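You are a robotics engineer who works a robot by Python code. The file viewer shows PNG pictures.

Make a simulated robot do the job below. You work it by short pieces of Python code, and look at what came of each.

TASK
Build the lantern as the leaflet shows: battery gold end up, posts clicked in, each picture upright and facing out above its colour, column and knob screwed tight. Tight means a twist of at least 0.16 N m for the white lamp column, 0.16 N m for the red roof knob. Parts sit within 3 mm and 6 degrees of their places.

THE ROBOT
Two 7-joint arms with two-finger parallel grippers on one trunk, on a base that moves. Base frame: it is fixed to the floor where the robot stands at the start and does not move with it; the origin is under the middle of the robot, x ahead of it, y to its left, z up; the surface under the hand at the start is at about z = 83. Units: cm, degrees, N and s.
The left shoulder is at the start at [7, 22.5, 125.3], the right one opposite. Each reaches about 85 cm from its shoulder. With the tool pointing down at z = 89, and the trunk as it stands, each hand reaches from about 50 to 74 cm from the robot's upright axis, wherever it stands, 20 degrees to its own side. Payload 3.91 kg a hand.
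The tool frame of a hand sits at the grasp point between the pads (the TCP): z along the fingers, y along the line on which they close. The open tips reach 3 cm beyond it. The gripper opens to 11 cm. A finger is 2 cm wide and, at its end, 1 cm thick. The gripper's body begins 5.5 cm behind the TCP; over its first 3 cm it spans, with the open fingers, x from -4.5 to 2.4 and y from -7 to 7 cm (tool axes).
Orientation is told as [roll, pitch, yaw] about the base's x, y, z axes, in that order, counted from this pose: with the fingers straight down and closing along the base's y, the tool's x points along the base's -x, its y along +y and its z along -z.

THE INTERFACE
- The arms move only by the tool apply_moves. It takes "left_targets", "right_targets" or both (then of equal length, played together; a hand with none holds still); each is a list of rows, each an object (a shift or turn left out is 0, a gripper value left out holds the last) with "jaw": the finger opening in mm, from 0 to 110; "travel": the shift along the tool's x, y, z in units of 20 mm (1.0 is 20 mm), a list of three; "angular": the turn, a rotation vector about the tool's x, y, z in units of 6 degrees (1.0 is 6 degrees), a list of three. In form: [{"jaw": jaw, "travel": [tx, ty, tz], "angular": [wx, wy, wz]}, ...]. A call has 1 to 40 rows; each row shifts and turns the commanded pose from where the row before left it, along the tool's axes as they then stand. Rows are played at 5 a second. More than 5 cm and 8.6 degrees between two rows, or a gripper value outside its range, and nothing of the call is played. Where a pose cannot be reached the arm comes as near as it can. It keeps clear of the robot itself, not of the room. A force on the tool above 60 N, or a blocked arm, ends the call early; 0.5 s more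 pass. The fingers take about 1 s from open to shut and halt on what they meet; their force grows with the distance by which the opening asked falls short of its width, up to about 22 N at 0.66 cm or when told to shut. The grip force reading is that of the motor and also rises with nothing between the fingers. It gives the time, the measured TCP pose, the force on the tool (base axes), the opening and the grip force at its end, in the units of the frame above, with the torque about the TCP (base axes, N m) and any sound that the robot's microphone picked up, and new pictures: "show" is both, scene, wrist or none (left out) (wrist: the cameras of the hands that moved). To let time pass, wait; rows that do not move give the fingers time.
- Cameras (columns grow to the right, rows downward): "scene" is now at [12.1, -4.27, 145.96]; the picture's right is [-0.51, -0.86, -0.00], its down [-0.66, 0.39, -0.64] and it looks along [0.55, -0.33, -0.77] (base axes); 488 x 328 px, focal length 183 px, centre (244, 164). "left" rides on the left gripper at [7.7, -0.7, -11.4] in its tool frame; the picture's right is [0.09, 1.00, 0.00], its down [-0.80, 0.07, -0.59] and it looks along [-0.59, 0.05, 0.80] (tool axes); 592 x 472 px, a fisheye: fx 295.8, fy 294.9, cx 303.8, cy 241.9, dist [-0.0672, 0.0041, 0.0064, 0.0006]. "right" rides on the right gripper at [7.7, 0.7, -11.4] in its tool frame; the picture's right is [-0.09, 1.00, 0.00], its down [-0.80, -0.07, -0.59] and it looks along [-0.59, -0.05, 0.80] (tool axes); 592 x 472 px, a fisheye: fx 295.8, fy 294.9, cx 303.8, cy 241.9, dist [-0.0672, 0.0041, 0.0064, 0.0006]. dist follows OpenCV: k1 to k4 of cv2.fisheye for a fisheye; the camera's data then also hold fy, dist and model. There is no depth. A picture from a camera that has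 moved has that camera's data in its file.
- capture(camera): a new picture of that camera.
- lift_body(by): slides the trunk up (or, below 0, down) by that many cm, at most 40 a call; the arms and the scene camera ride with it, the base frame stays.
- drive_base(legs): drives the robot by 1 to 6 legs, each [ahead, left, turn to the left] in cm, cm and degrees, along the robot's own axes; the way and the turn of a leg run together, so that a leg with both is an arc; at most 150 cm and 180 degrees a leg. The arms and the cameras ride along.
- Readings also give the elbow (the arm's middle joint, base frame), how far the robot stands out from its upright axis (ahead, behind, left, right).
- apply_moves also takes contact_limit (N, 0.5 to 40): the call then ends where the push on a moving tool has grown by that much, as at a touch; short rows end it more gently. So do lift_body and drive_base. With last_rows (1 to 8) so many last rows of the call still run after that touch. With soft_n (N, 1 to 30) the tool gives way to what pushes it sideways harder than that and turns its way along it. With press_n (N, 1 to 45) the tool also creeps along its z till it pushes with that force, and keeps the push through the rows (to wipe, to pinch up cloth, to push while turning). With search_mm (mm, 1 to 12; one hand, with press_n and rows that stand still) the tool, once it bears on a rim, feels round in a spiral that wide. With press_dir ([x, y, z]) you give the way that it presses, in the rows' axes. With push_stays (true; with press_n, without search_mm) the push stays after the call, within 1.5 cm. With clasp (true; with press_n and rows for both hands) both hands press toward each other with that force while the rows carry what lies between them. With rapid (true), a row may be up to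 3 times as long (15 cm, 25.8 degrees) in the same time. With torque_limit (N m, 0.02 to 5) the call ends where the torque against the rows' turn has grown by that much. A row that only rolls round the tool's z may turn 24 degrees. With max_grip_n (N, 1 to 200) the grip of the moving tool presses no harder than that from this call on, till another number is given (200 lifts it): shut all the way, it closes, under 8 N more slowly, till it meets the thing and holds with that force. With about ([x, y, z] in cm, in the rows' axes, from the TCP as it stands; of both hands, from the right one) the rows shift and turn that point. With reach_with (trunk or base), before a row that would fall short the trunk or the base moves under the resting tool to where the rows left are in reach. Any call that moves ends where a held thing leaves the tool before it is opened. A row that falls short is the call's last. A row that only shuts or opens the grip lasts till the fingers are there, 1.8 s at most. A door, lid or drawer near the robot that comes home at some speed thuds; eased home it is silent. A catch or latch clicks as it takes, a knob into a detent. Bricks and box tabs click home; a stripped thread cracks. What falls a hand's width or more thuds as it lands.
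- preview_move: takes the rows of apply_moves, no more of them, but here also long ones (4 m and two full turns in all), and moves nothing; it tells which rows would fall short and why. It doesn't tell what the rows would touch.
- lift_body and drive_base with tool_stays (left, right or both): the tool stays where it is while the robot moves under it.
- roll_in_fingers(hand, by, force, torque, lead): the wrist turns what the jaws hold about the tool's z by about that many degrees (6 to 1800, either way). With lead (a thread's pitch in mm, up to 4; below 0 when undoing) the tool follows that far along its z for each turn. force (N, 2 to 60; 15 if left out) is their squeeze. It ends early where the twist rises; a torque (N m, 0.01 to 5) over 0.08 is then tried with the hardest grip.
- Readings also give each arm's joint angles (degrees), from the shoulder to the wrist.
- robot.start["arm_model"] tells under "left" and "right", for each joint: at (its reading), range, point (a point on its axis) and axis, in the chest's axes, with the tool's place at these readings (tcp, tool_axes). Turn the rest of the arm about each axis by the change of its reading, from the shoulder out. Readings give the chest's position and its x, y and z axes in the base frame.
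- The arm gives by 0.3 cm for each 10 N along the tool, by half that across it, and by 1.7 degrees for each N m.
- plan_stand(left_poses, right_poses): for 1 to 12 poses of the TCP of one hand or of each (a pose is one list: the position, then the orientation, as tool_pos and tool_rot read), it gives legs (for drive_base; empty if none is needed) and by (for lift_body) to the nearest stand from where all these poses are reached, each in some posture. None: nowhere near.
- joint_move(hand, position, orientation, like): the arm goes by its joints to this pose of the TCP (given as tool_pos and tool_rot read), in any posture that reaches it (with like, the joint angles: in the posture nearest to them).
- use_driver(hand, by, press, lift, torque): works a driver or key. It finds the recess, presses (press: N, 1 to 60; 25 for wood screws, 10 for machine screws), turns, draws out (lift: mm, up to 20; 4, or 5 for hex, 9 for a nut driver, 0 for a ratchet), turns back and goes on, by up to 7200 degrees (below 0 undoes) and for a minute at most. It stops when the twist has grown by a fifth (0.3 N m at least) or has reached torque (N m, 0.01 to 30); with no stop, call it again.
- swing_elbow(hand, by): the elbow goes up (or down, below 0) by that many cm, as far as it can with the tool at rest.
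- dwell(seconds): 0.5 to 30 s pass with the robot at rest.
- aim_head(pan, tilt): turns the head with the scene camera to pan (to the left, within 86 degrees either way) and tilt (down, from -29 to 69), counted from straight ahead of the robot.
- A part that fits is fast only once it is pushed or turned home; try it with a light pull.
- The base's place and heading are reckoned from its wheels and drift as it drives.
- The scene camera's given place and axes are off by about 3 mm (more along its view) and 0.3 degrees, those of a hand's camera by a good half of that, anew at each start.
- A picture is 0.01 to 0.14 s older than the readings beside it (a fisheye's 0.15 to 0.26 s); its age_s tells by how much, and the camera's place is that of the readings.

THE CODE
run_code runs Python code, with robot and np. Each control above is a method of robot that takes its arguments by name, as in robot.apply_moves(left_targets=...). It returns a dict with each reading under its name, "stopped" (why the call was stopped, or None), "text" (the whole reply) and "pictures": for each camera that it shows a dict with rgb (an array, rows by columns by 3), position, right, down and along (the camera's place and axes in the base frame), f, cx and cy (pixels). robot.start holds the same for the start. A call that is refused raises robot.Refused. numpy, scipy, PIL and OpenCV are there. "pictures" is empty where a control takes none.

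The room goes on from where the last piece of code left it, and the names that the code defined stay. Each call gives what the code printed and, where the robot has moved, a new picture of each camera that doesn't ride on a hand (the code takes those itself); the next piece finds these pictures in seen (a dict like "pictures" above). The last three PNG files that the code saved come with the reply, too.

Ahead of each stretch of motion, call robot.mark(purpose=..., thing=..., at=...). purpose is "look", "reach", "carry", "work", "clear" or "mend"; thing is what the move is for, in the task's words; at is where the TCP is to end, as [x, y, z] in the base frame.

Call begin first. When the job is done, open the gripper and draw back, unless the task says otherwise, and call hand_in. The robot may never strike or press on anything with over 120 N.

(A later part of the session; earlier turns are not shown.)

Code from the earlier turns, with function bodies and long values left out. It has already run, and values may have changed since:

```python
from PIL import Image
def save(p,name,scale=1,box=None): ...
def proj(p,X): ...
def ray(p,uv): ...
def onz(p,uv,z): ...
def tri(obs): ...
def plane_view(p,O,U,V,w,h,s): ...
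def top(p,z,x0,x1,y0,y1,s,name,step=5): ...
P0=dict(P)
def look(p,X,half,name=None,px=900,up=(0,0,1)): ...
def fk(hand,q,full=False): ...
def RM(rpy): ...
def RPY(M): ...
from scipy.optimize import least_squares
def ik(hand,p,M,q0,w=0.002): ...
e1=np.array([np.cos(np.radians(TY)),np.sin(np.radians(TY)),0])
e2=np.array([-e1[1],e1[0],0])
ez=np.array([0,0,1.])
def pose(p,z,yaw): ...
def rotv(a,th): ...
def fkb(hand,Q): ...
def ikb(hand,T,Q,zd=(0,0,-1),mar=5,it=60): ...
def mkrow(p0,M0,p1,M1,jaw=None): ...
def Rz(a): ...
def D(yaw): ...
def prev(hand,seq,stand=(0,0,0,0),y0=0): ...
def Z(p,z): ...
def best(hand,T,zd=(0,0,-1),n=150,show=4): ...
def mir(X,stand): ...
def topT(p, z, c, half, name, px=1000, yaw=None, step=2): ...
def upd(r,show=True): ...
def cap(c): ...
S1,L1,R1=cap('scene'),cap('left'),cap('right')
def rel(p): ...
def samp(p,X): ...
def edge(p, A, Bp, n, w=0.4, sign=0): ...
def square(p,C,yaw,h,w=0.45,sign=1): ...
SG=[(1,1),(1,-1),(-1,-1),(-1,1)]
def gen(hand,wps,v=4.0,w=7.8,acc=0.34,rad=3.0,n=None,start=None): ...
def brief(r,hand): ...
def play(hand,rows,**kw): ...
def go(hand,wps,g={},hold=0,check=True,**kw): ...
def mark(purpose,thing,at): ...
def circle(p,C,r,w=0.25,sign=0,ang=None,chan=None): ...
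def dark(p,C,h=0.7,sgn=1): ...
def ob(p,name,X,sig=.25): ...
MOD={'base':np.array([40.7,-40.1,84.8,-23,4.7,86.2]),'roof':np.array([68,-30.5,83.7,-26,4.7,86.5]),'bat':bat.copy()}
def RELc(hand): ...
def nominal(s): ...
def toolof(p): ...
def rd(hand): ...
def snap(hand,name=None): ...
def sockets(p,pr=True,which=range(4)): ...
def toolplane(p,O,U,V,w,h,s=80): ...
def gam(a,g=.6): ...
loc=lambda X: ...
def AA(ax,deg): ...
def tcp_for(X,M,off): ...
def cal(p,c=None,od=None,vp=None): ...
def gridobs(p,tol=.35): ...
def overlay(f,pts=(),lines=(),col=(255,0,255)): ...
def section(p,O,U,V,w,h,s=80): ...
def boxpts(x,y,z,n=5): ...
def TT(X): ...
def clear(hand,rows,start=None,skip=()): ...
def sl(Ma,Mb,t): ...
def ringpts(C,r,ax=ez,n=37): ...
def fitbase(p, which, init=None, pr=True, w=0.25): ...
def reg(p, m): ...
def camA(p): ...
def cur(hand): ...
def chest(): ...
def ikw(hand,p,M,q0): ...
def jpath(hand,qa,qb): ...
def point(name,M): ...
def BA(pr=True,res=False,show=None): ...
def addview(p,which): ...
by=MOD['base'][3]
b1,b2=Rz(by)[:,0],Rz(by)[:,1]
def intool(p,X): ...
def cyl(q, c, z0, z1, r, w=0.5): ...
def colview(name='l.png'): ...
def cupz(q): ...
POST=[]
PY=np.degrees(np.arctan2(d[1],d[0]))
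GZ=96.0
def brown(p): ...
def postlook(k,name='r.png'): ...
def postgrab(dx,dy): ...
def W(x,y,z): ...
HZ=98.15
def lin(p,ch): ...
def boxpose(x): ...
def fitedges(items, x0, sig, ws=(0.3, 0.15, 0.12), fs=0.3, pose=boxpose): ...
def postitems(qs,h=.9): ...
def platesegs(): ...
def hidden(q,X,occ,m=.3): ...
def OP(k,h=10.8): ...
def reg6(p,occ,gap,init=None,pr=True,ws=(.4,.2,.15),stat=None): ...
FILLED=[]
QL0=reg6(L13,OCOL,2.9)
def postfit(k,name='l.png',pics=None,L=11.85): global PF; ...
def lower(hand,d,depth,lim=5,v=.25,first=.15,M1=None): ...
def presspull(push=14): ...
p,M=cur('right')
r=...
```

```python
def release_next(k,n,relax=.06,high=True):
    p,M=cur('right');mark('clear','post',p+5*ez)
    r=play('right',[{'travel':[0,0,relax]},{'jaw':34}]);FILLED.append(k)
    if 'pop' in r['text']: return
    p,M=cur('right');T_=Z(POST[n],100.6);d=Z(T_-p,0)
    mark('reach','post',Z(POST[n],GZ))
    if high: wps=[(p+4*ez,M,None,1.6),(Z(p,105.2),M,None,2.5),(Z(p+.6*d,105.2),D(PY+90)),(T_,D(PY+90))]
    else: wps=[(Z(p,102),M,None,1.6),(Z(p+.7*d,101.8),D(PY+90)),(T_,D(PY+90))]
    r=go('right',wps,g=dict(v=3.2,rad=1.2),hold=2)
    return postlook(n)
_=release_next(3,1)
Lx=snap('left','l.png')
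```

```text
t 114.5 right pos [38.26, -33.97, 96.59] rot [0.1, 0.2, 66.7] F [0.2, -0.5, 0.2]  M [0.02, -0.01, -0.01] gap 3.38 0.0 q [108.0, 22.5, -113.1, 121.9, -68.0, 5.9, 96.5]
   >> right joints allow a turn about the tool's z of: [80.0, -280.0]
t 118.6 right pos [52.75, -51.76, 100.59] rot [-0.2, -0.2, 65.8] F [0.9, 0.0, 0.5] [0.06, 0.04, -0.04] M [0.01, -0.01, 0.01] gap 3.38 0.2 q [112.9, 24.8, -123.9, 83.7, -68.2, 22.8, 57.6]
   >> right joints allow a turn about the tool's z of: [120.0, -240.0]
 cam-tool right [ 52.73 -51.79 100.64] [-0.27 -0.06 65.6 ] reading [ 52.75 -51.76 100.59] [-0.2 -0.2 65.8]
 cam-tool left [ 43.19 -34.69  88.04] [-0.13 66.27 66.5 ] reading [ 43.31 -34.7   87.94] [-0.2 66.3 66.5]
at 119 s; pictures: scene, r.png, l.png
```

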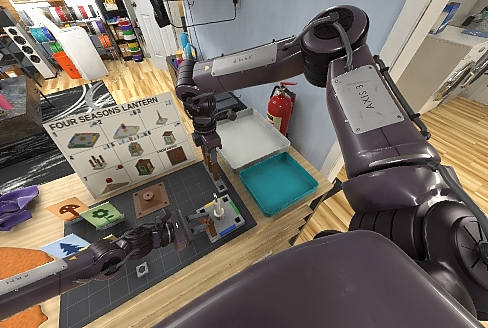

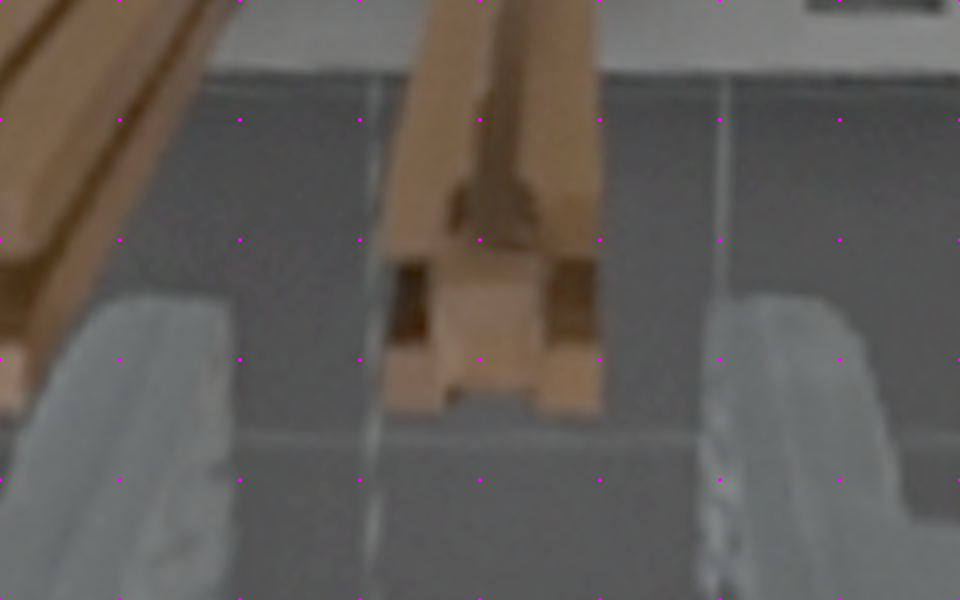

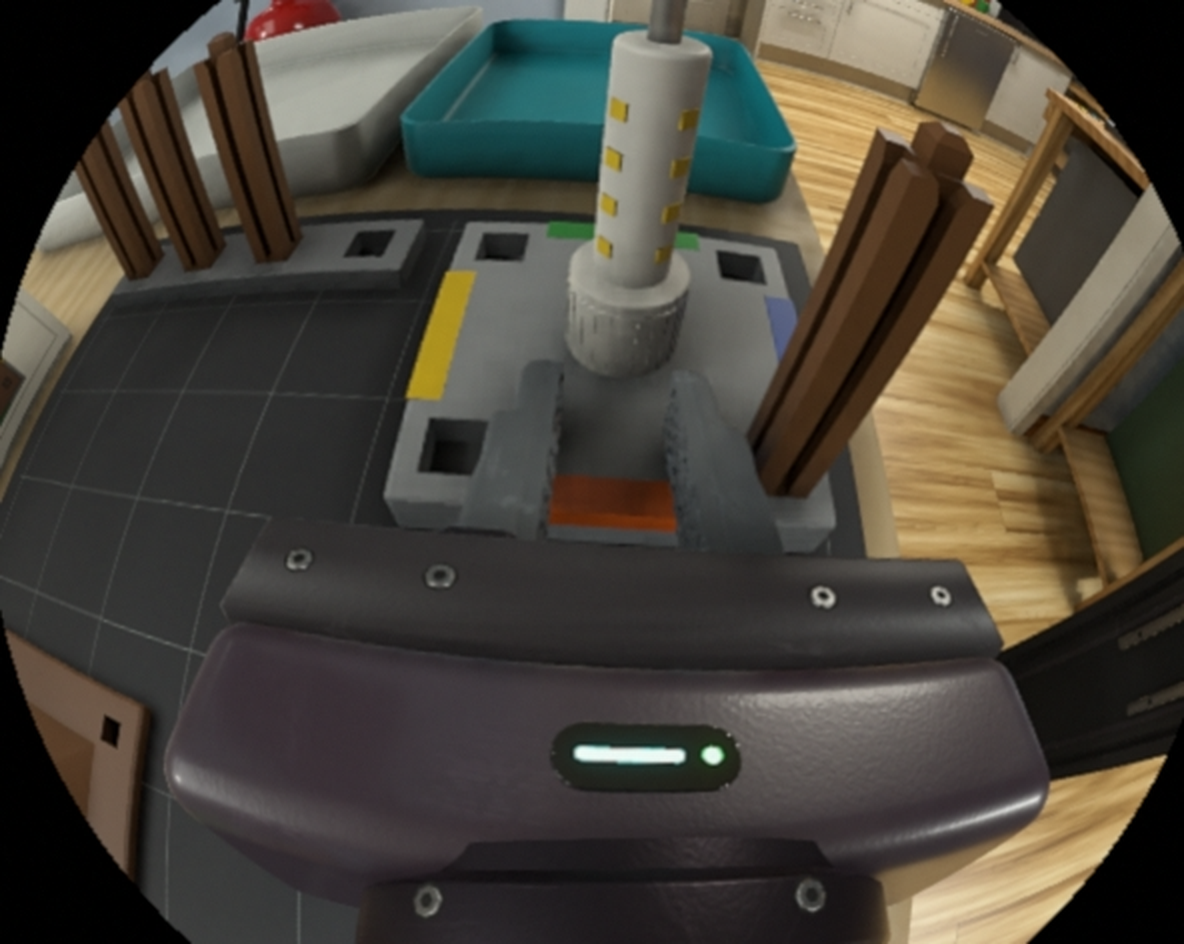

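```python
def postcarry(k,dx,dy,via=[]):
    r=postgrab(dx,dy)
    if r['stopped'] or not 1.5<r['right_finger_gap']<1.9: return
    p,M=cur('right');a,b=4.6*np.array(SG[k]);Mt=D(by+90)
    mark('carry','post',W(a,b,96.7))
    wps=[(p+1.4*ez,M,None,.7),(p+3.9*ez,M,None,1.6)]+[(v,Mt) for v in via]+[(W(a,b,99.6),Mt),(W(a,b,HZ),Mt,None,1.0)]
    r=go('right',wps,g=dict(v=3,rad=2),hold=2)
    return postfit(k)
x,c=postcarry(2,-.05,.11)
```

```text
t 121.1 right pos [52.55, -51.63, 96.09] rot [-0.2, -0.2, 65.8] F [0.6, -0.5, 0.3]  M [0.03, 0.0, -0.01] gap 3.38 0.1 q [107.5, 24.5, -124.6, 82.6, -64.7, 18.9, 58.0]
   >> right joints allow a turn about the tool's z of: [120.0, -240.0]
t 122.0 right pos [52.65, -51.53, 96.0] rot [0.2, 0.3, 65.7] F [1.4, -0.1, 0.2] [0.15, -0.12, 0.11] M [-0.02, -0.03, 0.0] gap 1.76 22.5 q [107.5, 23.8, -124.7, 81.9, -65.1, 19.3, 57.8]
   >> right joints allow a turn about the tool's z of: [120.0, -240.0]
t 125.3 right pos [34.58, -42.63, 98.22] rot [0.0, 0.0, 66.8] F [1.2, 0.6, 0.3] [0.2, -0.33, -0.51] M [-0.01, 0.01, 0.01] gap 1.76 22.4 q [115.2, 42.0, -119.4, 130.4, -69.0, 6.4, 84.1]
   >> right joints allow a turn about the tool's z of: [90.0, -260.0]
 cam-tool right [ 34.55 -42.7   98.23] [-0.04 -0.06 66.79] reading [ 34.58 -42.63  98.22] [ 0.   0.  66.8]
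 reg right [ 40.58 -40.08  86.03   0.01  -0.01 -23.31] 21 med res 0.1 bad 0
 reg left [ 40.68 -40.08  85.92   0.08  -0.05 -23.2 ] 22 med res 0.1 bad 0
 by tool pose [ 0.11 -0.18  0.35] [ 0.05 -0.03  0.1 ]
 foot offset [ 0.12 -0.22  0.54] tilt [ 0.16 -0.13 -0.21] res [ 0.9 -0.1  0.  -0.1  0.   0.2  0.2  0.2  0.  -0.1  0.  -0.1  0.3  0.4
  0.4  0.5  0.6  0.1  0.4  0.  -0.  -0.2 -0.3 -0.5  0.3]
at 125 s; pictures: scene, l.png
```

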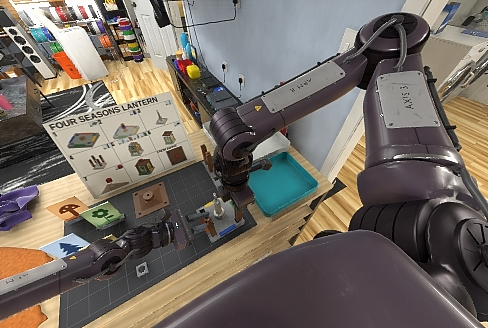

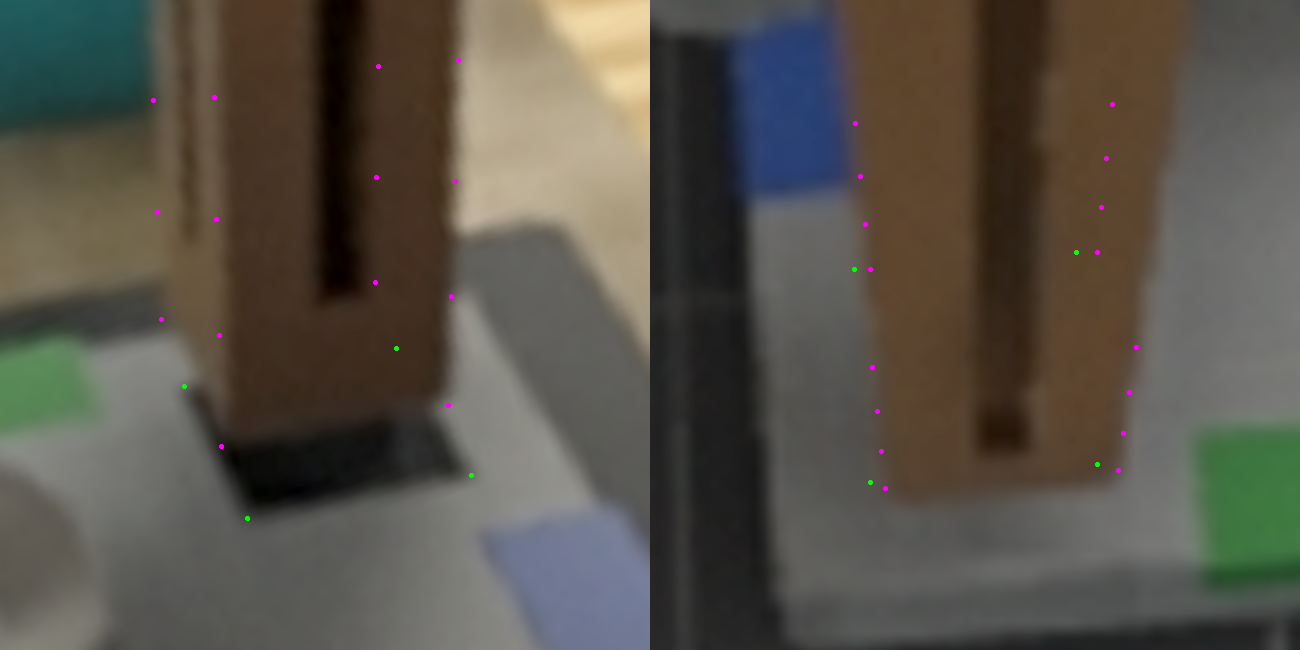

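```python
def seat(d,h):
    r=lower('right',d,h+1.42,lim=8)
    if 'snap' in r['text'] and 'pop' not in r['text']:
        mark('work','post',cur('right')[0])
        up=np.clip((r['right_wrist_force'][2]+3)*.027,.04,.4)
        r=play('right',[{'travel':[0,0,-up/4]},{'travel':[0,0,-up/4]},{},{},{}])
    return r
r=seat((-.12,.26),.54)
```

```text
t 128.1 right pos [34.8, -42.18, 96.6] rot [-0.1, 0.1, 66.8] F [2.2, 0.7, -1.5]  M [-0.02, -0.1, -0.02] gap 1.76 22.0 q [113.4, 40.5, -121.0, 129.7, -67.2, 3.7, 84.5]
   >> right joints allow a turn about the tool's z of: [90.0, -260.0]
   >> heard: snap
   >> stopped in row 11 (right hand): the force on the tool changed by as much as was asked; the commanded pose now lies on the row's line, as far along as the tool got
 sank 1.6243331493550386
t 129.2 right pos [34.79, -42.18, 96.6] rot [-0.1, 0.0, 66.8] F [4.2, 1.7, -2.0] [3.4, 1.01, -1.73] M [-0.08, -0.05, -0.01] gap 1.76 22.0 q [113.4, 40.5, -121.0, 129.8, -67.2, 3.7, 84.5]
   >> right joints allow a turn about the tool's z of: [90.0, -260.0]
at 129 s; pictures: scene
```

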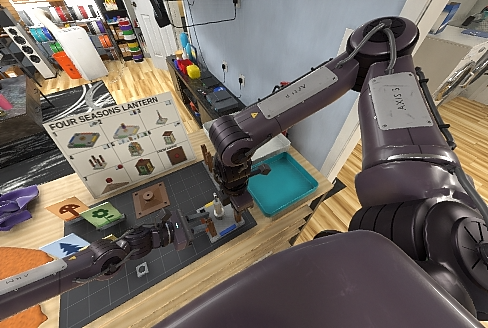

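```python
_=release_next(2,2,relax=.02,high=False)
```

```text
t 130.1 right pos [34.42, -42.37, 96.81] rot [-0.1, 0.0, 66.8] F [1.1, 0.8, 0.0]  M [0.0, 0.01, 0.0] gap 3.35 0.0 q [113.4, 40.7, -121.0, 129.9, -67.3, 3.8, 84.5]
   >> right joints allow a turn about the tool's z of: [90.0, -260.0]
t 133.3 right pos [57.18, -53.77, 100.46] rot [0.3, -0.1, 65.8] F [0.3, 1.1, -0.3] [0.37, -0.79, 0.07] M [-0.01, 0.0, -0.01] gap 3.35 0.1 q [109.1, 16.7, -125.7, 66.1, -69.5, 28.7, 49.1]
   >> right joints allow a turn about the tool's z of: [130.0, -230.0]
 cam-tool right [ 57.21 -53.78 100.46] [ 0.26 -0.16 65.8 ] reading [ 57.18 -53.77 100.46] [ 0.3 -0.1 65.8]
at 133 s; pictures: scene, r.png
```

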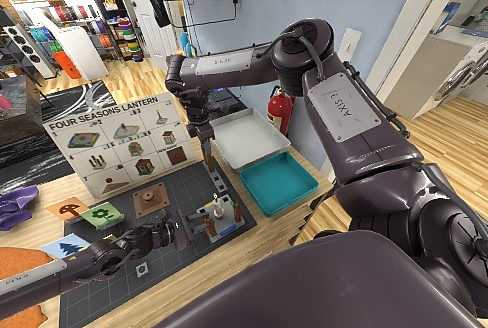

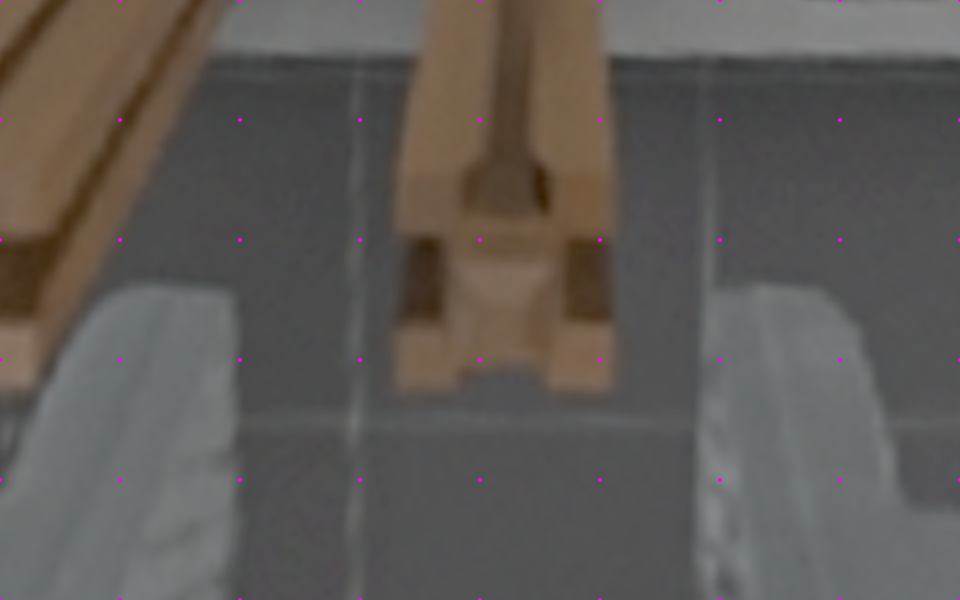

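```python
x,c=postcarry(0,.13,.2)
```

```text
t 135.8 right pos [56.97, -53.65, 95.9] rot [-0.3, -0.2, 65.8] F [-0.1, 0.1, -0.2]  M [-0.02, 0.02, 0.01] gap 3.35 0.1 q [105.5, 17.0, -128.0, 67.3, -63.6, 25.9, 51.8]
   >> right joints allow a turn about the tool's z of: [130.0, -230.0]
t 136.7 right pos [56.94, -53.64, 95.85] rot [-0.2, -0.2, 65.8] F [0.9, 0.5, 0.8] [0.03, 0.08, 0.25] M [0.01, 0.03, 0.01] gap 1.75 20.9 q [105.4, 17.0, -127.9, 67.3, -63.6, 25.9, 51.8]
   >> right joints allow a turn about the tool's z of: [130.0, -230.0]
t 140.0 right pos [46.63, -37.72, 98.34] rot [0.2, 0.2, 66.7] F [-0.2, -0.7, -0.5] [0.0, -0.21, -0.16] M [0.0, 0.0, 0.03] gap 1.75 21.9 q [109.4, 20.1, -114.7, 103.7, -68.7, 13.6, 81.5]
   >> right joints allow a turn about the tool's z of: [90.0, -270.0]
 cam-tool right [ 46.78 -37.66  98.28] [ 0.21  0.03 66.71] reading [ 46.63 -37.72  98.34] [ 0.2  0.2 66.7]
 reg right [ 40.77 -39.99  85.9   -0.04  -0.06 -23.3 ] 23 med res 0.1 bad 0
 reg left [ 40.64 -40.09  85.89  -0.04  -0.03 -23.09] 9 med res 0.1 bad 0
 by tool pose [-0.05 -0.09  0.53] [0.   0.27 0.02]
 foot offset [ 0.02 -0.1   0.69] tilt [-0.57 -0.02 -0.11] res [-0.5  0.  -0.   0.1 -0.1 -0.   0.2  0.1  0.   0.1  0.2  0.2  0.3 -0.
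  0.  -0.7 -0.3 -0.5  0.5  0.3 -0.  -0.3 -0. ]
at 140 s; pictures: scene, l.png
```

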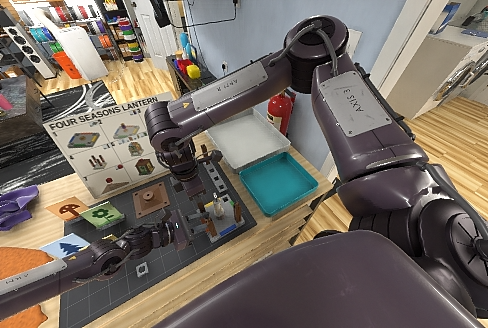

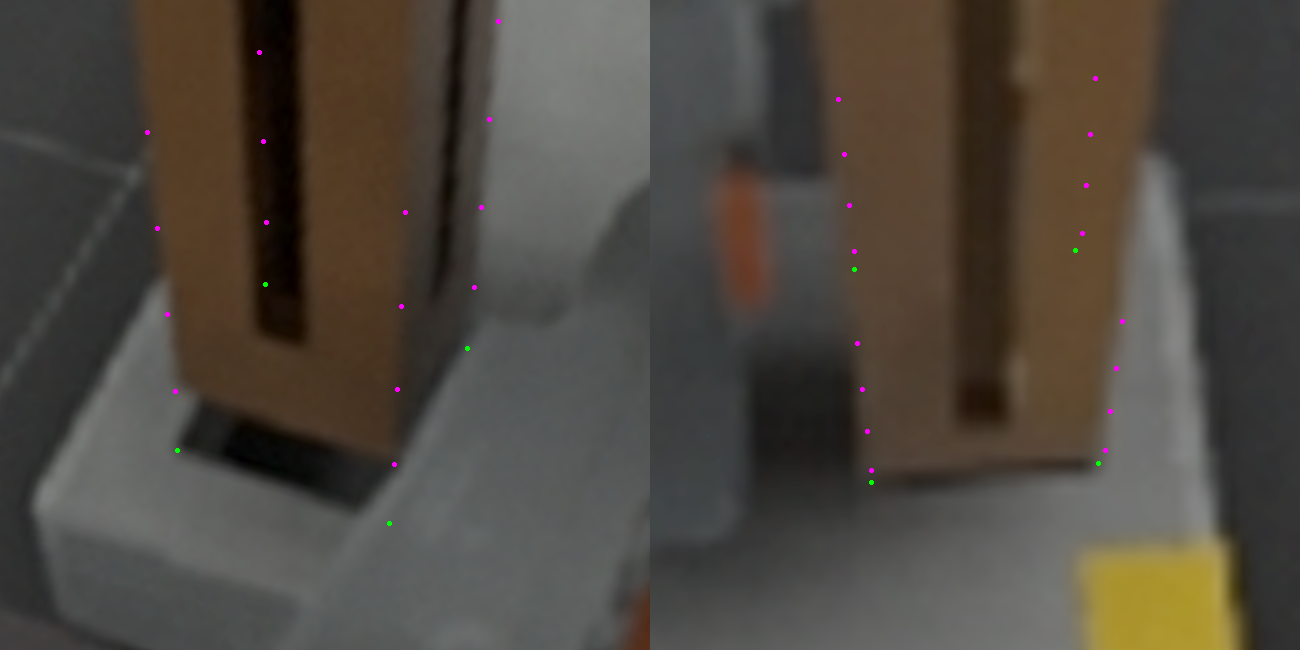

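```python
r=seat((0.0,.11),.68)
```

```text
t 142.8 right pos [46.72, -37.59, 96.52] rot [0.1, 0.0, 66.8] F [-0.1, 0.9, -1.1]  M [0.05, -0.03, 0.01] gap 1.75 21.4 q [107.3, 19.7, -115.5, 103.0, -67.4, 11.6, 81.3]
   >> right joints allow a turn about the tool's z of: [90.0, -270.0]
   >> heard: snap
   >> stopped in row 11 (right hand): the force on the tool changed by as much as was asked; the commanded pose now lies on the row's line, as far along as the tool got
 sank 1.7917638342405553
t 143.9 right pos [46.72, -37.59, 96.52] rot [0.1, 0.0, 66.8] F [0.0, 1.1, -0.9] [-0.92, 0.81, -1.76] M [0.07, -0.05, -0.01] gap 1.75 22.5 q [107.3, 19.7, -115.5, 103.0, -67.4, 11.5, 81.3]
   >> right joints allow a turn about the tool's z of: [90.0, -270.0]
at 144 s; pictures: scene
```

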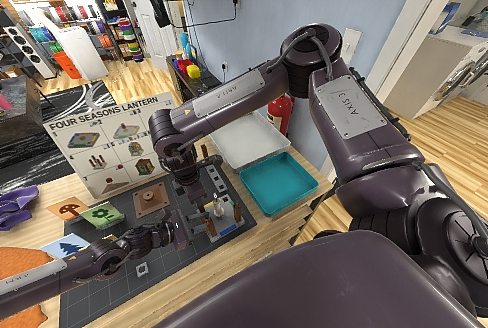

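```python
_=release_next(0,3,relax=.02,high=False)
```

```text
t 144.8 right pos [46.8, -37.63, 96.69] rot [0.0, 0.0, 66.7] F [-1.1, 0.6, -1.3]  M [0.01, 0.05, -0.02] gap 3.35 0.1 q [107.4, 19.7, -115.5, 103.1, -67.5, 11.5, 81.4]
   >> right joints allow a turn about the tool's z of: [90.0, -270.0]
t 148.6 right pos [61.2, -55.75, 100.34] rot [0.1, 0.2, 65.4] F [0.4, -0.6, 0.6] [0.14, 0.05, 0.13] M [0.03, 0.01, -0.06] gap 3.35 0.0 q [104.3, 6.7, -130.5, 45.1, -71.2, 36.9, 40.2]
   >> right joints allow a turn about the tool's z of: [140.0, -220.0]
 cam-tool right [ 61.25 -55.91 100.48] [ 0.    0.17 65.3 ] reading [ 61.2  -55.75 100.34] [ 0.1  0.2 65.4]
at 149 s; pictures: scene, r.png
```

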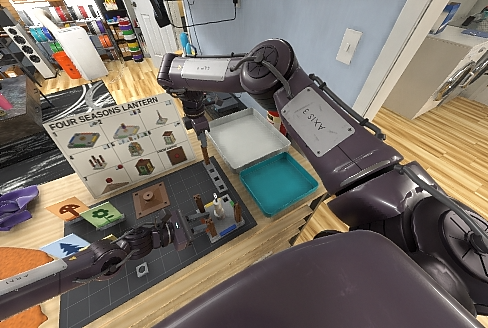

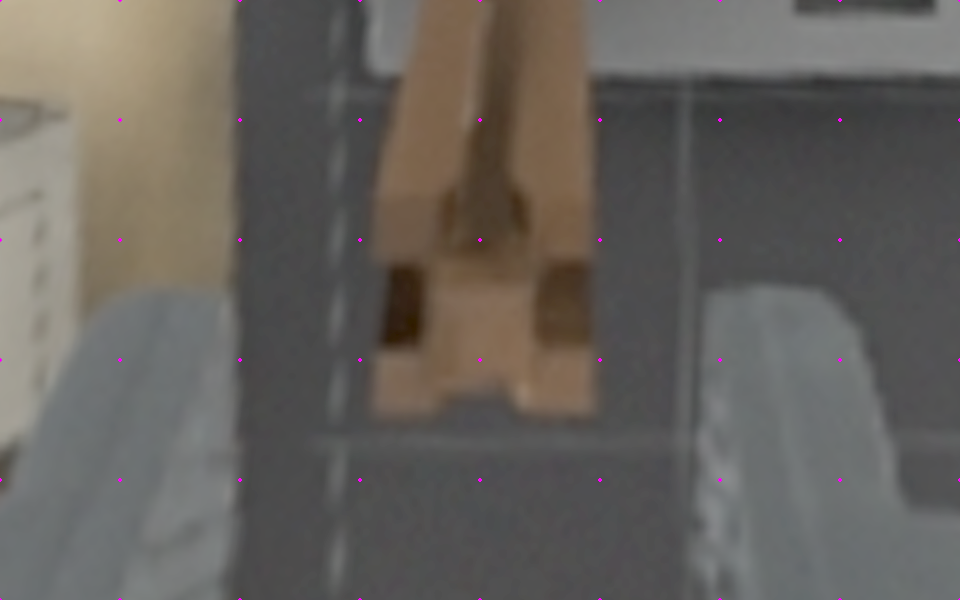

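```python
_reg6=reg6
QLx=np.array([40.675,-40.08,85.925,.1,-.07,-23.18])
def reg6(p,occ,gap,init=None,**k):
    if p['cam']=='left' and len(occ)>=6 and init is QL0['x']:
        q=dict(QL0);q['rgb']=p['rgb'];return q
    return _reg6(p,occ,gap,init,**k)
x,c=postcarry(1,-.06,.04)
```

```text
t 151.0 right pos [61.16, -55.69, 96.12] rot [-0.1, 0.1, 65.9] F [-0.6, -0.3, -0.2]  M [-0.03, -0.03, -0.01] gap 3.35 0.0 q [99.5, 6.7, -130.0, 44.0, -67.7, 33.9, 41.0]
   >> right joints allow a turn about the tool's z of: [150.0, -220.0]
t 152.0 right pos [61.27, -55.69, 96.0] rot [-0.1, 0.1, 65.9] F [-0.7, -1.1, -0.4] [0.15, -0.15, 0.07] M [-0.03, -0.03, 0.03] gap 1.77 22.0 q [99.5, 6.7, -130.0, 43.9, -67.7, 33.9, 40.9]
   >> right joints allow a turn about the tool's z of: [150.0, -220.0]
t 156.1 right pos [42.94, -46.12, 98.24] rot [-0.1, -0.2, 66.8] F [0.1, 1.1, -0.5] [-0.13, -0.12, -0.27] M [0.02, 0.01, -0.01] gap 1.74 21.7 q [109.2, 37.1, -115.2, 110.2, -72.1, 9.6, 70.5]
   >> right joints allow a turn about the tool's z of: [100.0, -250.0]
 cam-tool right [ 42.91 -46.11  98.32] [-0.03 -0.15 66.85] reading [ 42.94 -46.12  98.24] [-0.1 -0.2 66.8]
 reg right [ 40.68 -40.06  86.02  -0.04  -0.04 -23.23] 9 med res 0.0 bad 0
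 by tool pose [-0.16 -0.06  0.44] [0.19 0.01 0.08]
 foot offset [-0.08 -0.02  0.53] tilt [-0.19 -0.4   0.95] res [ 0.2  0.  -0.2  0.1  0.1  0.1  0.1 -0.   0.   0.2 -0.   0.2  0.2  0.4
  0.3  0.3  0.7  0.8 -0.3 -0.2 -0.4  0.1  0.4  0.1  0.  -0.2]
at 156 s; pictures: scene, l.png
```

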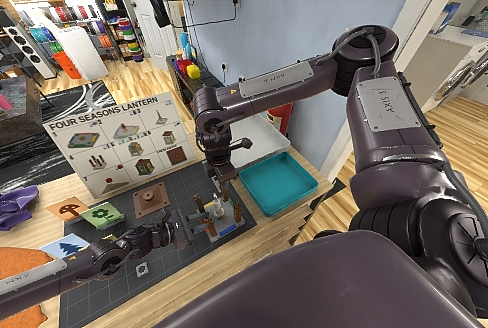

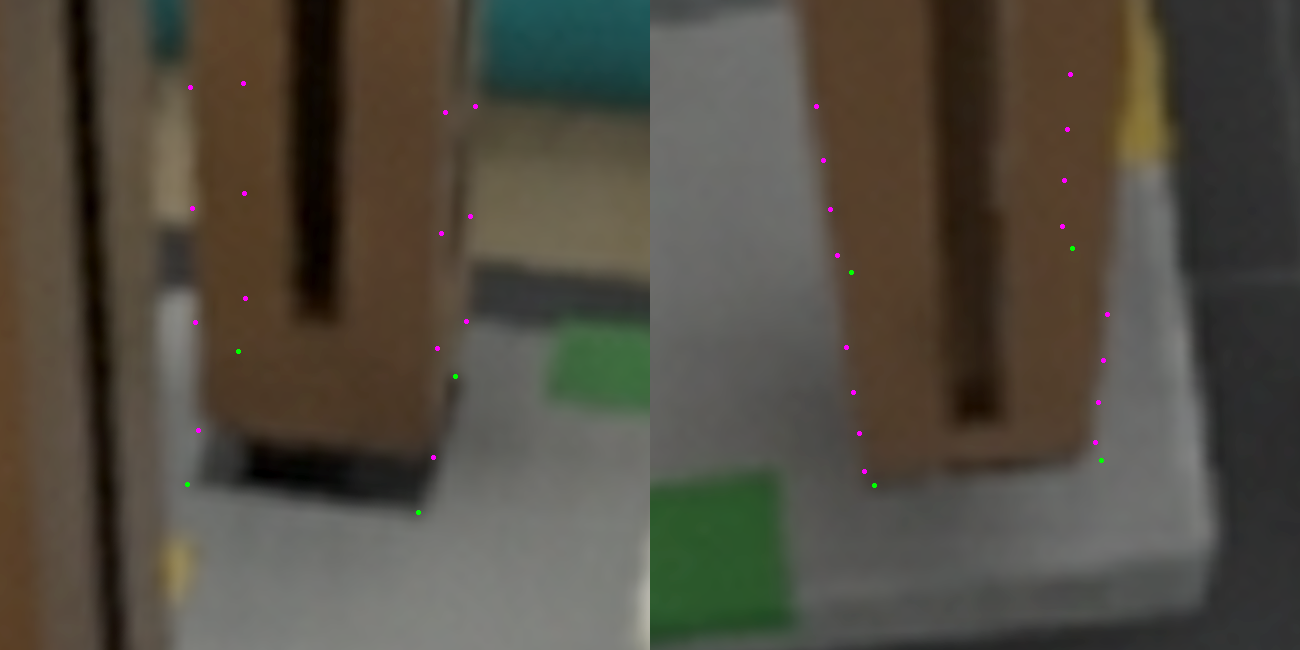

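```python
r=seat((0.08,.04),.55)
```

```text
t 158.8 right pos [43.02, -46.14, 96.73] rot [0.4, -0.1, 66.8] F [-1.2, 1.0, -0.9]  M [0.09, 0.14, -0.01] gap 1.74 22.2 q [107.8, 36.1, -116.9, 109.1, -70.2, 8.4, 70.3]
   >> right joints allow a turn about the tool's z of: [100.0, -250.0]
   >> heard: snap
   >> stopped in row 10 (right hand): the force on the tool changed by as much as was asked; the commanded pose now lies on the row's line, as far along as the tool got
 sank 1.5503201472382955
t 159.9 right pos [43.01, -46.12, 96.73] rot [0.2, 0.1, 66.6] F [-0.3, -0.2, -1.4] [-0.88, -0.18, -1.66] M [0.0, 0.13, -0.05] gap 1.74 22.1 q [107.8, 36.1, -116.8, 109.3, -70.2, 8.3, 70.6]
   >> right joints allow a turn about the tool's z of: [100.0, -250.0]
at 160 s; pictures: scene
```

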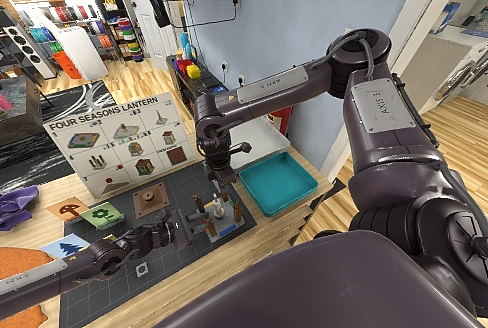

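```python
PICT={'yellow':(59.9,-11.8),'blue':(69.2,-5.8),'green':(70.9,-16.7),'orange':(81.5,-11.5)}
FQ={}
ims=[]
for n,c_ in PICT.items():
    FQ[n]=[look(cal(p_),Z(c_,91.5),6.5,None,350) for p_ in (L1,P0['left'],S1)]
    ims.append(np.vstack([f.im for f in FQ[n]]))
Image.fromarray(np.hstack(ims)).save('l.png')
pr_,Mr=cur('right');pl,Ml=cur('left')
Mw=AA(b1,45)@D(by+90);pw=tcp_for(W(0,-14,99.5),Mw,[0,0,3]);print(Mw[:,2]@b2,Mw[:,0])
wR=[(pr_+4.6*ez,Mr,34,1.6),(pr_+6*ez-4*b2,sl(Mr,Mw,.3),50),(pw,Mw,100)]
rowsR=gen('right',wR,v=3,rad=1.2);print(len(rowsR),robot.preview_move(right_targets=rowsR)['text'])
wL=[(pl+2*ez+.5*b2,AA(b1,4)@Ml,28,1.0),(pl+7*ez+6*b2,AA(b1,25)@Ml,28,2),(Z(PICT['yellow'],101.5)-5*e2-1*e1,AA(b1,-8)@D(66),28),(Z(PICT['yellow'],99.5),D(65.7),28)]
rowsL=gen('left',wL,v=3.5,rad=2);print(len(rowsL),clear('left',rowsL),[clear('left',rowsL[:i+1])['yellow'] for i in range(3)],robot.preview_move(left_targets=rowsL)['text'])
```

```text
0.7071067811865477 [-0.28 -0.65 -0.71]
11 every row is in reach
15 {'table': 2.8, 'yellow': 0.5, 'roof': 6.0} [0.5, 0.5, 0.5] every row is in reach
at 160 s; pictures: scene, l.png
```

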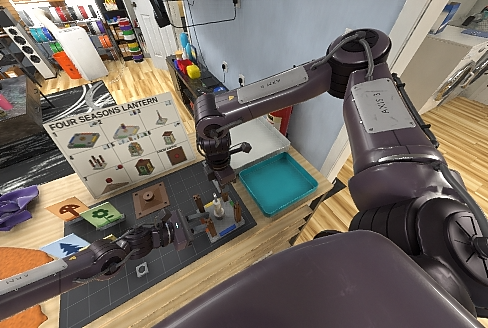

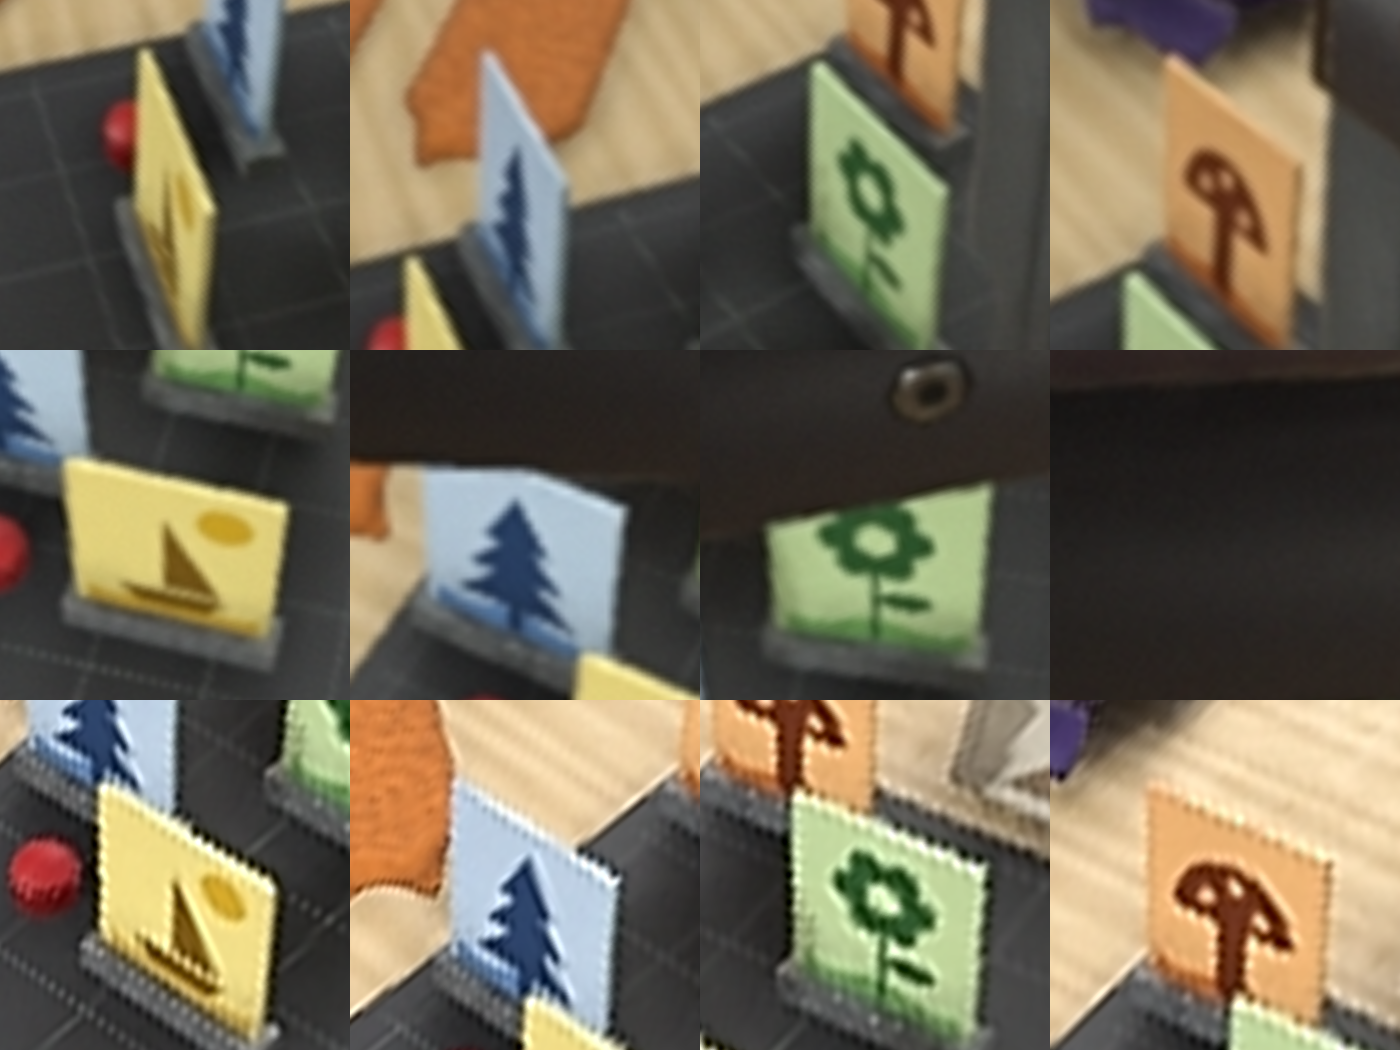

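```python
CN={'yellow':[((145,50),(64,111),(100,82)),((211,209),(288,151),(276,182))],'blue':[((137,52),None,(105,78)),((215,187),(276,158),(272,178))],'green':[((116,62),None,(94,91)),((243,187),None,(290,164))],'orange':[((121,58),None,(99,87)),((249,163),None,(283,160))]}
PT={}
for n in CN:
    X=[tri([f(*uv) for f,uv in zip(FQ[n],c_) if uv])[0] for c_ in CN[n]];d=X[0]-X[1]
    Y=[onz(*FQ[n][0](*c_[0]),94.3) for c_ in CN[n]]
    PT[n]=(X[0]+X[1])/2;print(n,PT[n],np.linalg.norm(d),np.degrees(np.arctan2(d[1],d[0])),(Y[0]+Y[1])/2)
mark('clear','post',pw)
r=play('right',[{'travel':[0,0,.02]},{'jaw':34}]);FILLED.append(1)
pr_,Mr=cur('right')
wR=[(pr_+4.6*ez,Mr,34,1.6),(pr_+6*ez-4*b2,sl(Mr,Mw,.3),50),(pw,Mw,100)]
wL=[(pl+2.2*ez+.2*b2,AA(b1,4)@Ml,None,1.0),(pl+7*ez+6*b2,AA(b1,25)@Ml,None,2),(Z(PT['yellow'],101.5)-5*e2-1*e1,AA(b1,-8)@D(66)),(Z(PT['yellow'],99.7),D(65.7))]
rowsL=gen('left',wL,v=3.5,rad=2);rowsR=gen('right',wR,v=3,rad=1.2,n=len(rowsL))
mark('reach','yellow picture',Z(PT['yellow'],94.8))
r=upd(robot.apply_moves(left_targets=rowsL+[{}]*2,right_targets=rowsR+[{}]*2),False);brief(r,'left');brief(r,'right')
L14=snap('left','l.png');R12=snap('right','r.png')
```

```text
yellow [ 59.97 -11.94  94.21] 8.172901874295619 66.03053664702146 [ 59.9  -11.88  94.3 ]
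blue [68.84 -6.2  94.64] 7.361153670961826 68.83546447328611 [69.21 -5.75 94.3 ]
green [ 69.89 -17.33  95.23] 8.398044020378412 63.018316237927735 [ 70.87 -16.8   94.3 ]
orange [ 80.69 -12.17  95.03] 8.208133606545127 63.528921247242366 [ 81.93 -11.56  94.3 ]
t 160.8 right pos [43.08, -46.12, 96.7] rot [0.2, 0.1, 66.6] F [-0.8, -0.2, -0.6]  M [0.01, 0.0, -0.01] gap 3.37 0.0 q [107.8, 36.0, -116.8, 109.2, -70.2, 8.4, 70.5]
   >> right joints allow a turn about the tool's z of: [100.0, -250.0]
t 165.3 left pos [59.77, -12.07, 99.69] rot [0.4, -1.3, 65.5] F [-0.2, -0.5, 0.3] [-0.12, -0.04, -0.26] M [0.0, -0.01, 0.02] gap 2.83 0.1 q [120.2, 44.5, -128.2, 109.6, -69.1, 13.9, -120.1]
   >> left joints allow a turn about the tool's z of: [50.0, -290.0]
   >> right joints allow a turn about the tool's z of: [140.0, -200.0]
t 165.3 right pos [34.58, -55.05, 101.54] rot [-0.2, -45.5, 67.3] F [0.8, 0.1, -0.1] [-0.15, 0.13, -0.09] M [-0.01, -0.03, -0.02] gap 10.08 0.0 q [110.2, 85.1, -118.6, 112.1, -58.3, 38.4, 33.1]
   >> left joints allow a turn about the tool's z of: [50.0, -290.0]
   >> right joints allow a turn about the tool's z of: [140.0, -200.0]
 cam-tool left [ 59.78 -12.22  99.7 ] [ 0.15 -1.42 65.61] reading [ 59.77 -12.07  99.69] [ 0.4 -1.3 65.5]
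 cam-tool right [ 34.58 -55.03 101.5 ] [ -0.13 -45.38  67.25] reading [ 34.58 -55.05 101.54] [ -0.2 -45.5  67.3]
at 165 s; pictures: scene, l.png, r.png
```

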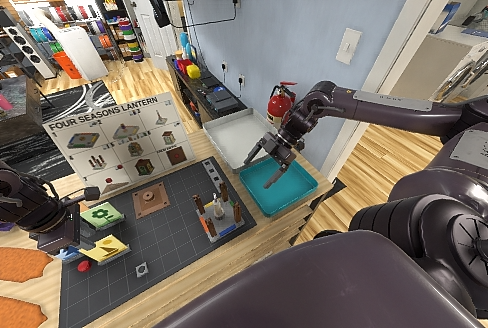

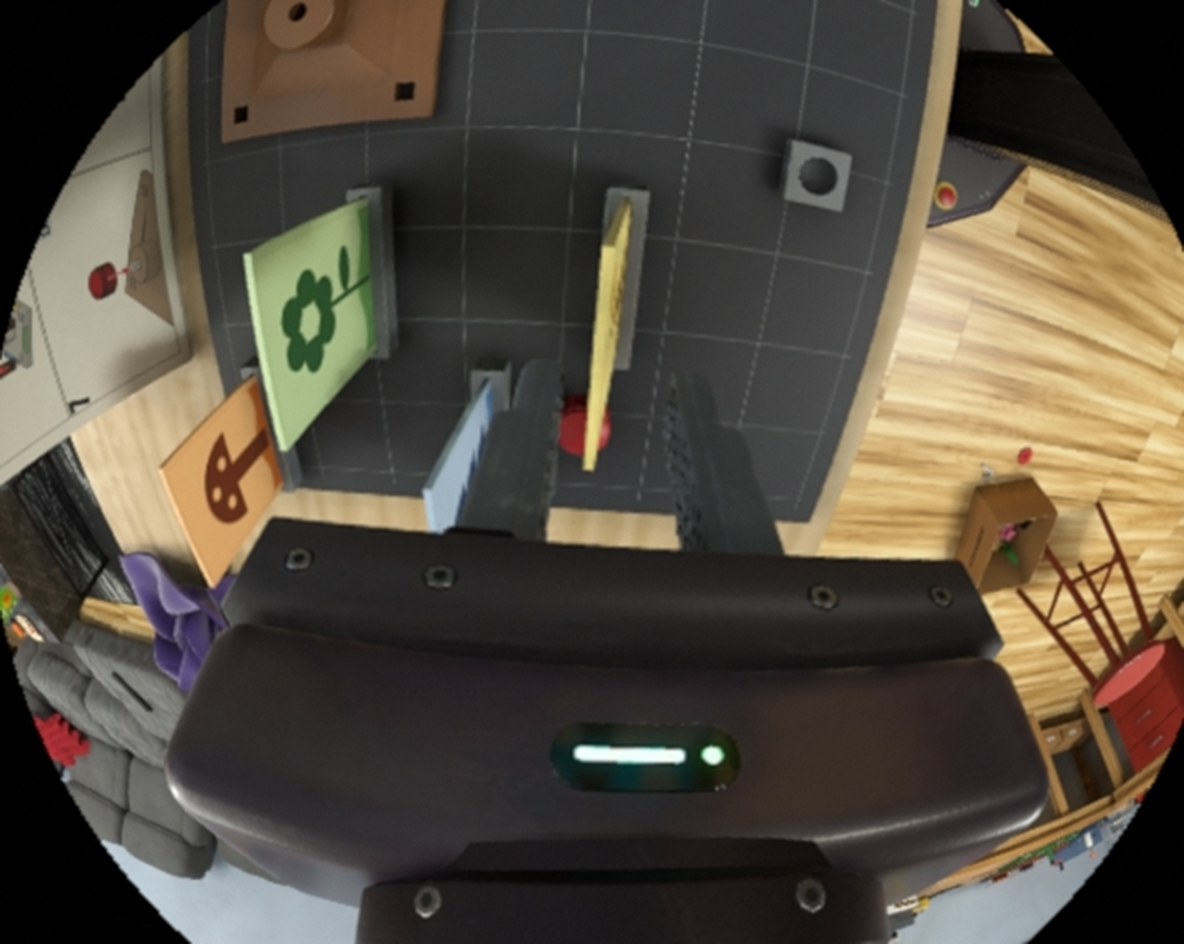

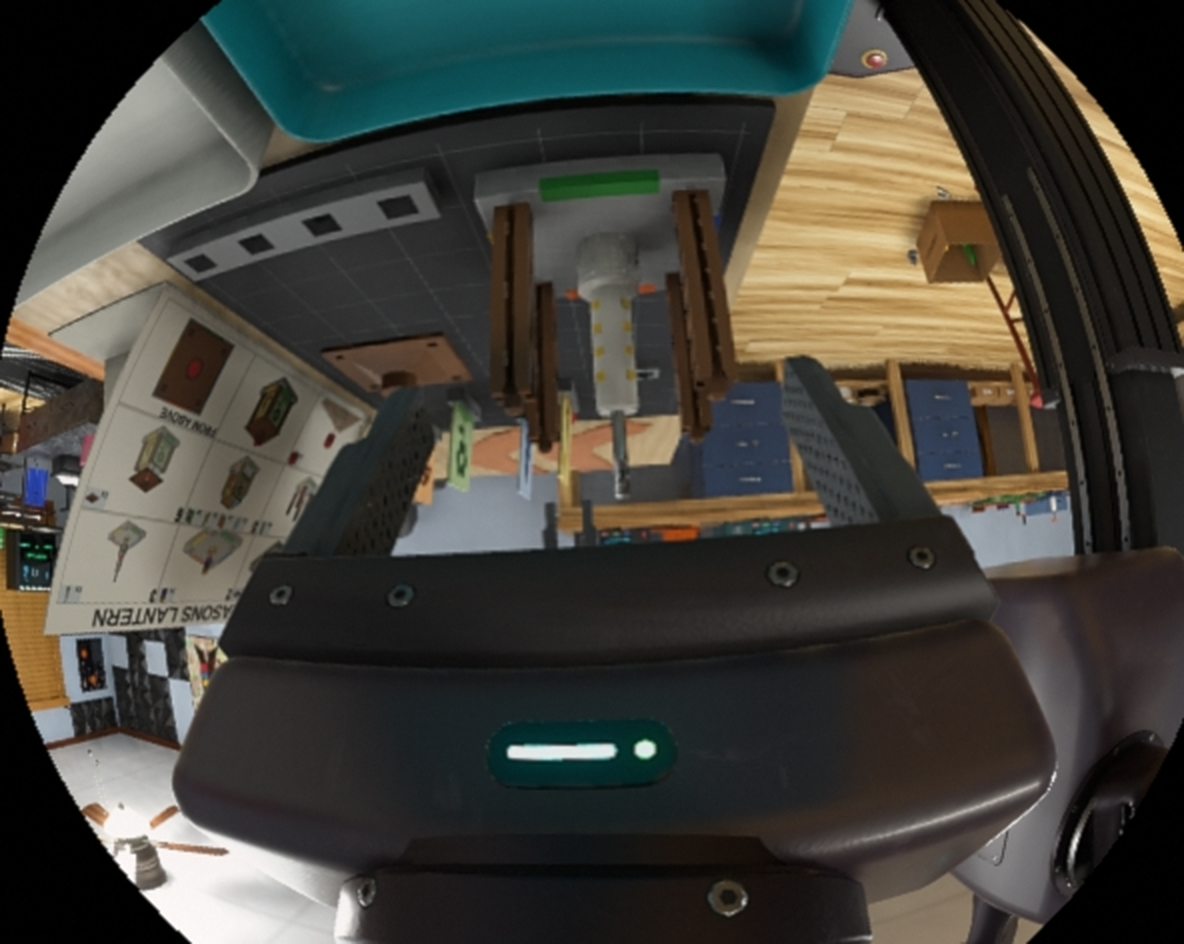

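```python
def topedge(p,C,yaw=65.7,hw=4.1,ht=.15,us=(-3,-2,-1,0,1,2,3)):
    # bright top face of a standing picture: middle, yaw, length at the assumed height
    C=np.array(C,float)
    for it in range(3):
        t,n=Rz(yaw)[:,0],Rz(yaw)[:,1]
        if (p['position']-C)@n>0: n=-n
        o=np.array([edge(p,C+ht*n+(u-.4)*t,C+ht*n+(u+.4)*t,n,(.9,.25,.2)[it],-1)[0] for u in us])
        s=least_squares(lambda x:x[0]+x[1]*np.array(us)-o,[np.median(o),0],loss='cauchy',f_scale=.03).x
        C=C+s[0]*n;yaw+=np.degrees(s[1])*(n@Rz(yaw)[:,1])
    return C,yaw
ZT=94.3
ims=[];FY={}
for n,c_ in dict(yellow=(59.9,-11.9),green=(70.9,-16.8),blue=(69.2,-5.75),orange=(81.9,-11.55)).items():
    f=section(L14,Z(c_,ZT)+5*e2+1*e1,-e2,-e1,10,2,120);FY[n]=f;ims.append(gam(f.im,1.6))
Image.fromarray(np.vstack(ims)).save('l.png')
print(topedge(L14,Z(PT['yellow'],ZT)),topedge(L14,[70.9,-16.8,ZT]))
for i in (0,3,4): print(dark(L14,point(('roof',i),MOD),.7)-point(('roof',i),MOD))
```

```text
(array([ 60.08, -11.99,  94.3 ]), np.float64(62.87468469393625)) (array([ 71.33, -16.99,  94.3 ]), np.float64(65.46928574606106))
[ 0.18 -0.04  0.  ]
[ 0.14 -0.04 -0.  ]
[ 0.13 -0.02 -0.  ]
at 165 s; pictures: l.png
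```

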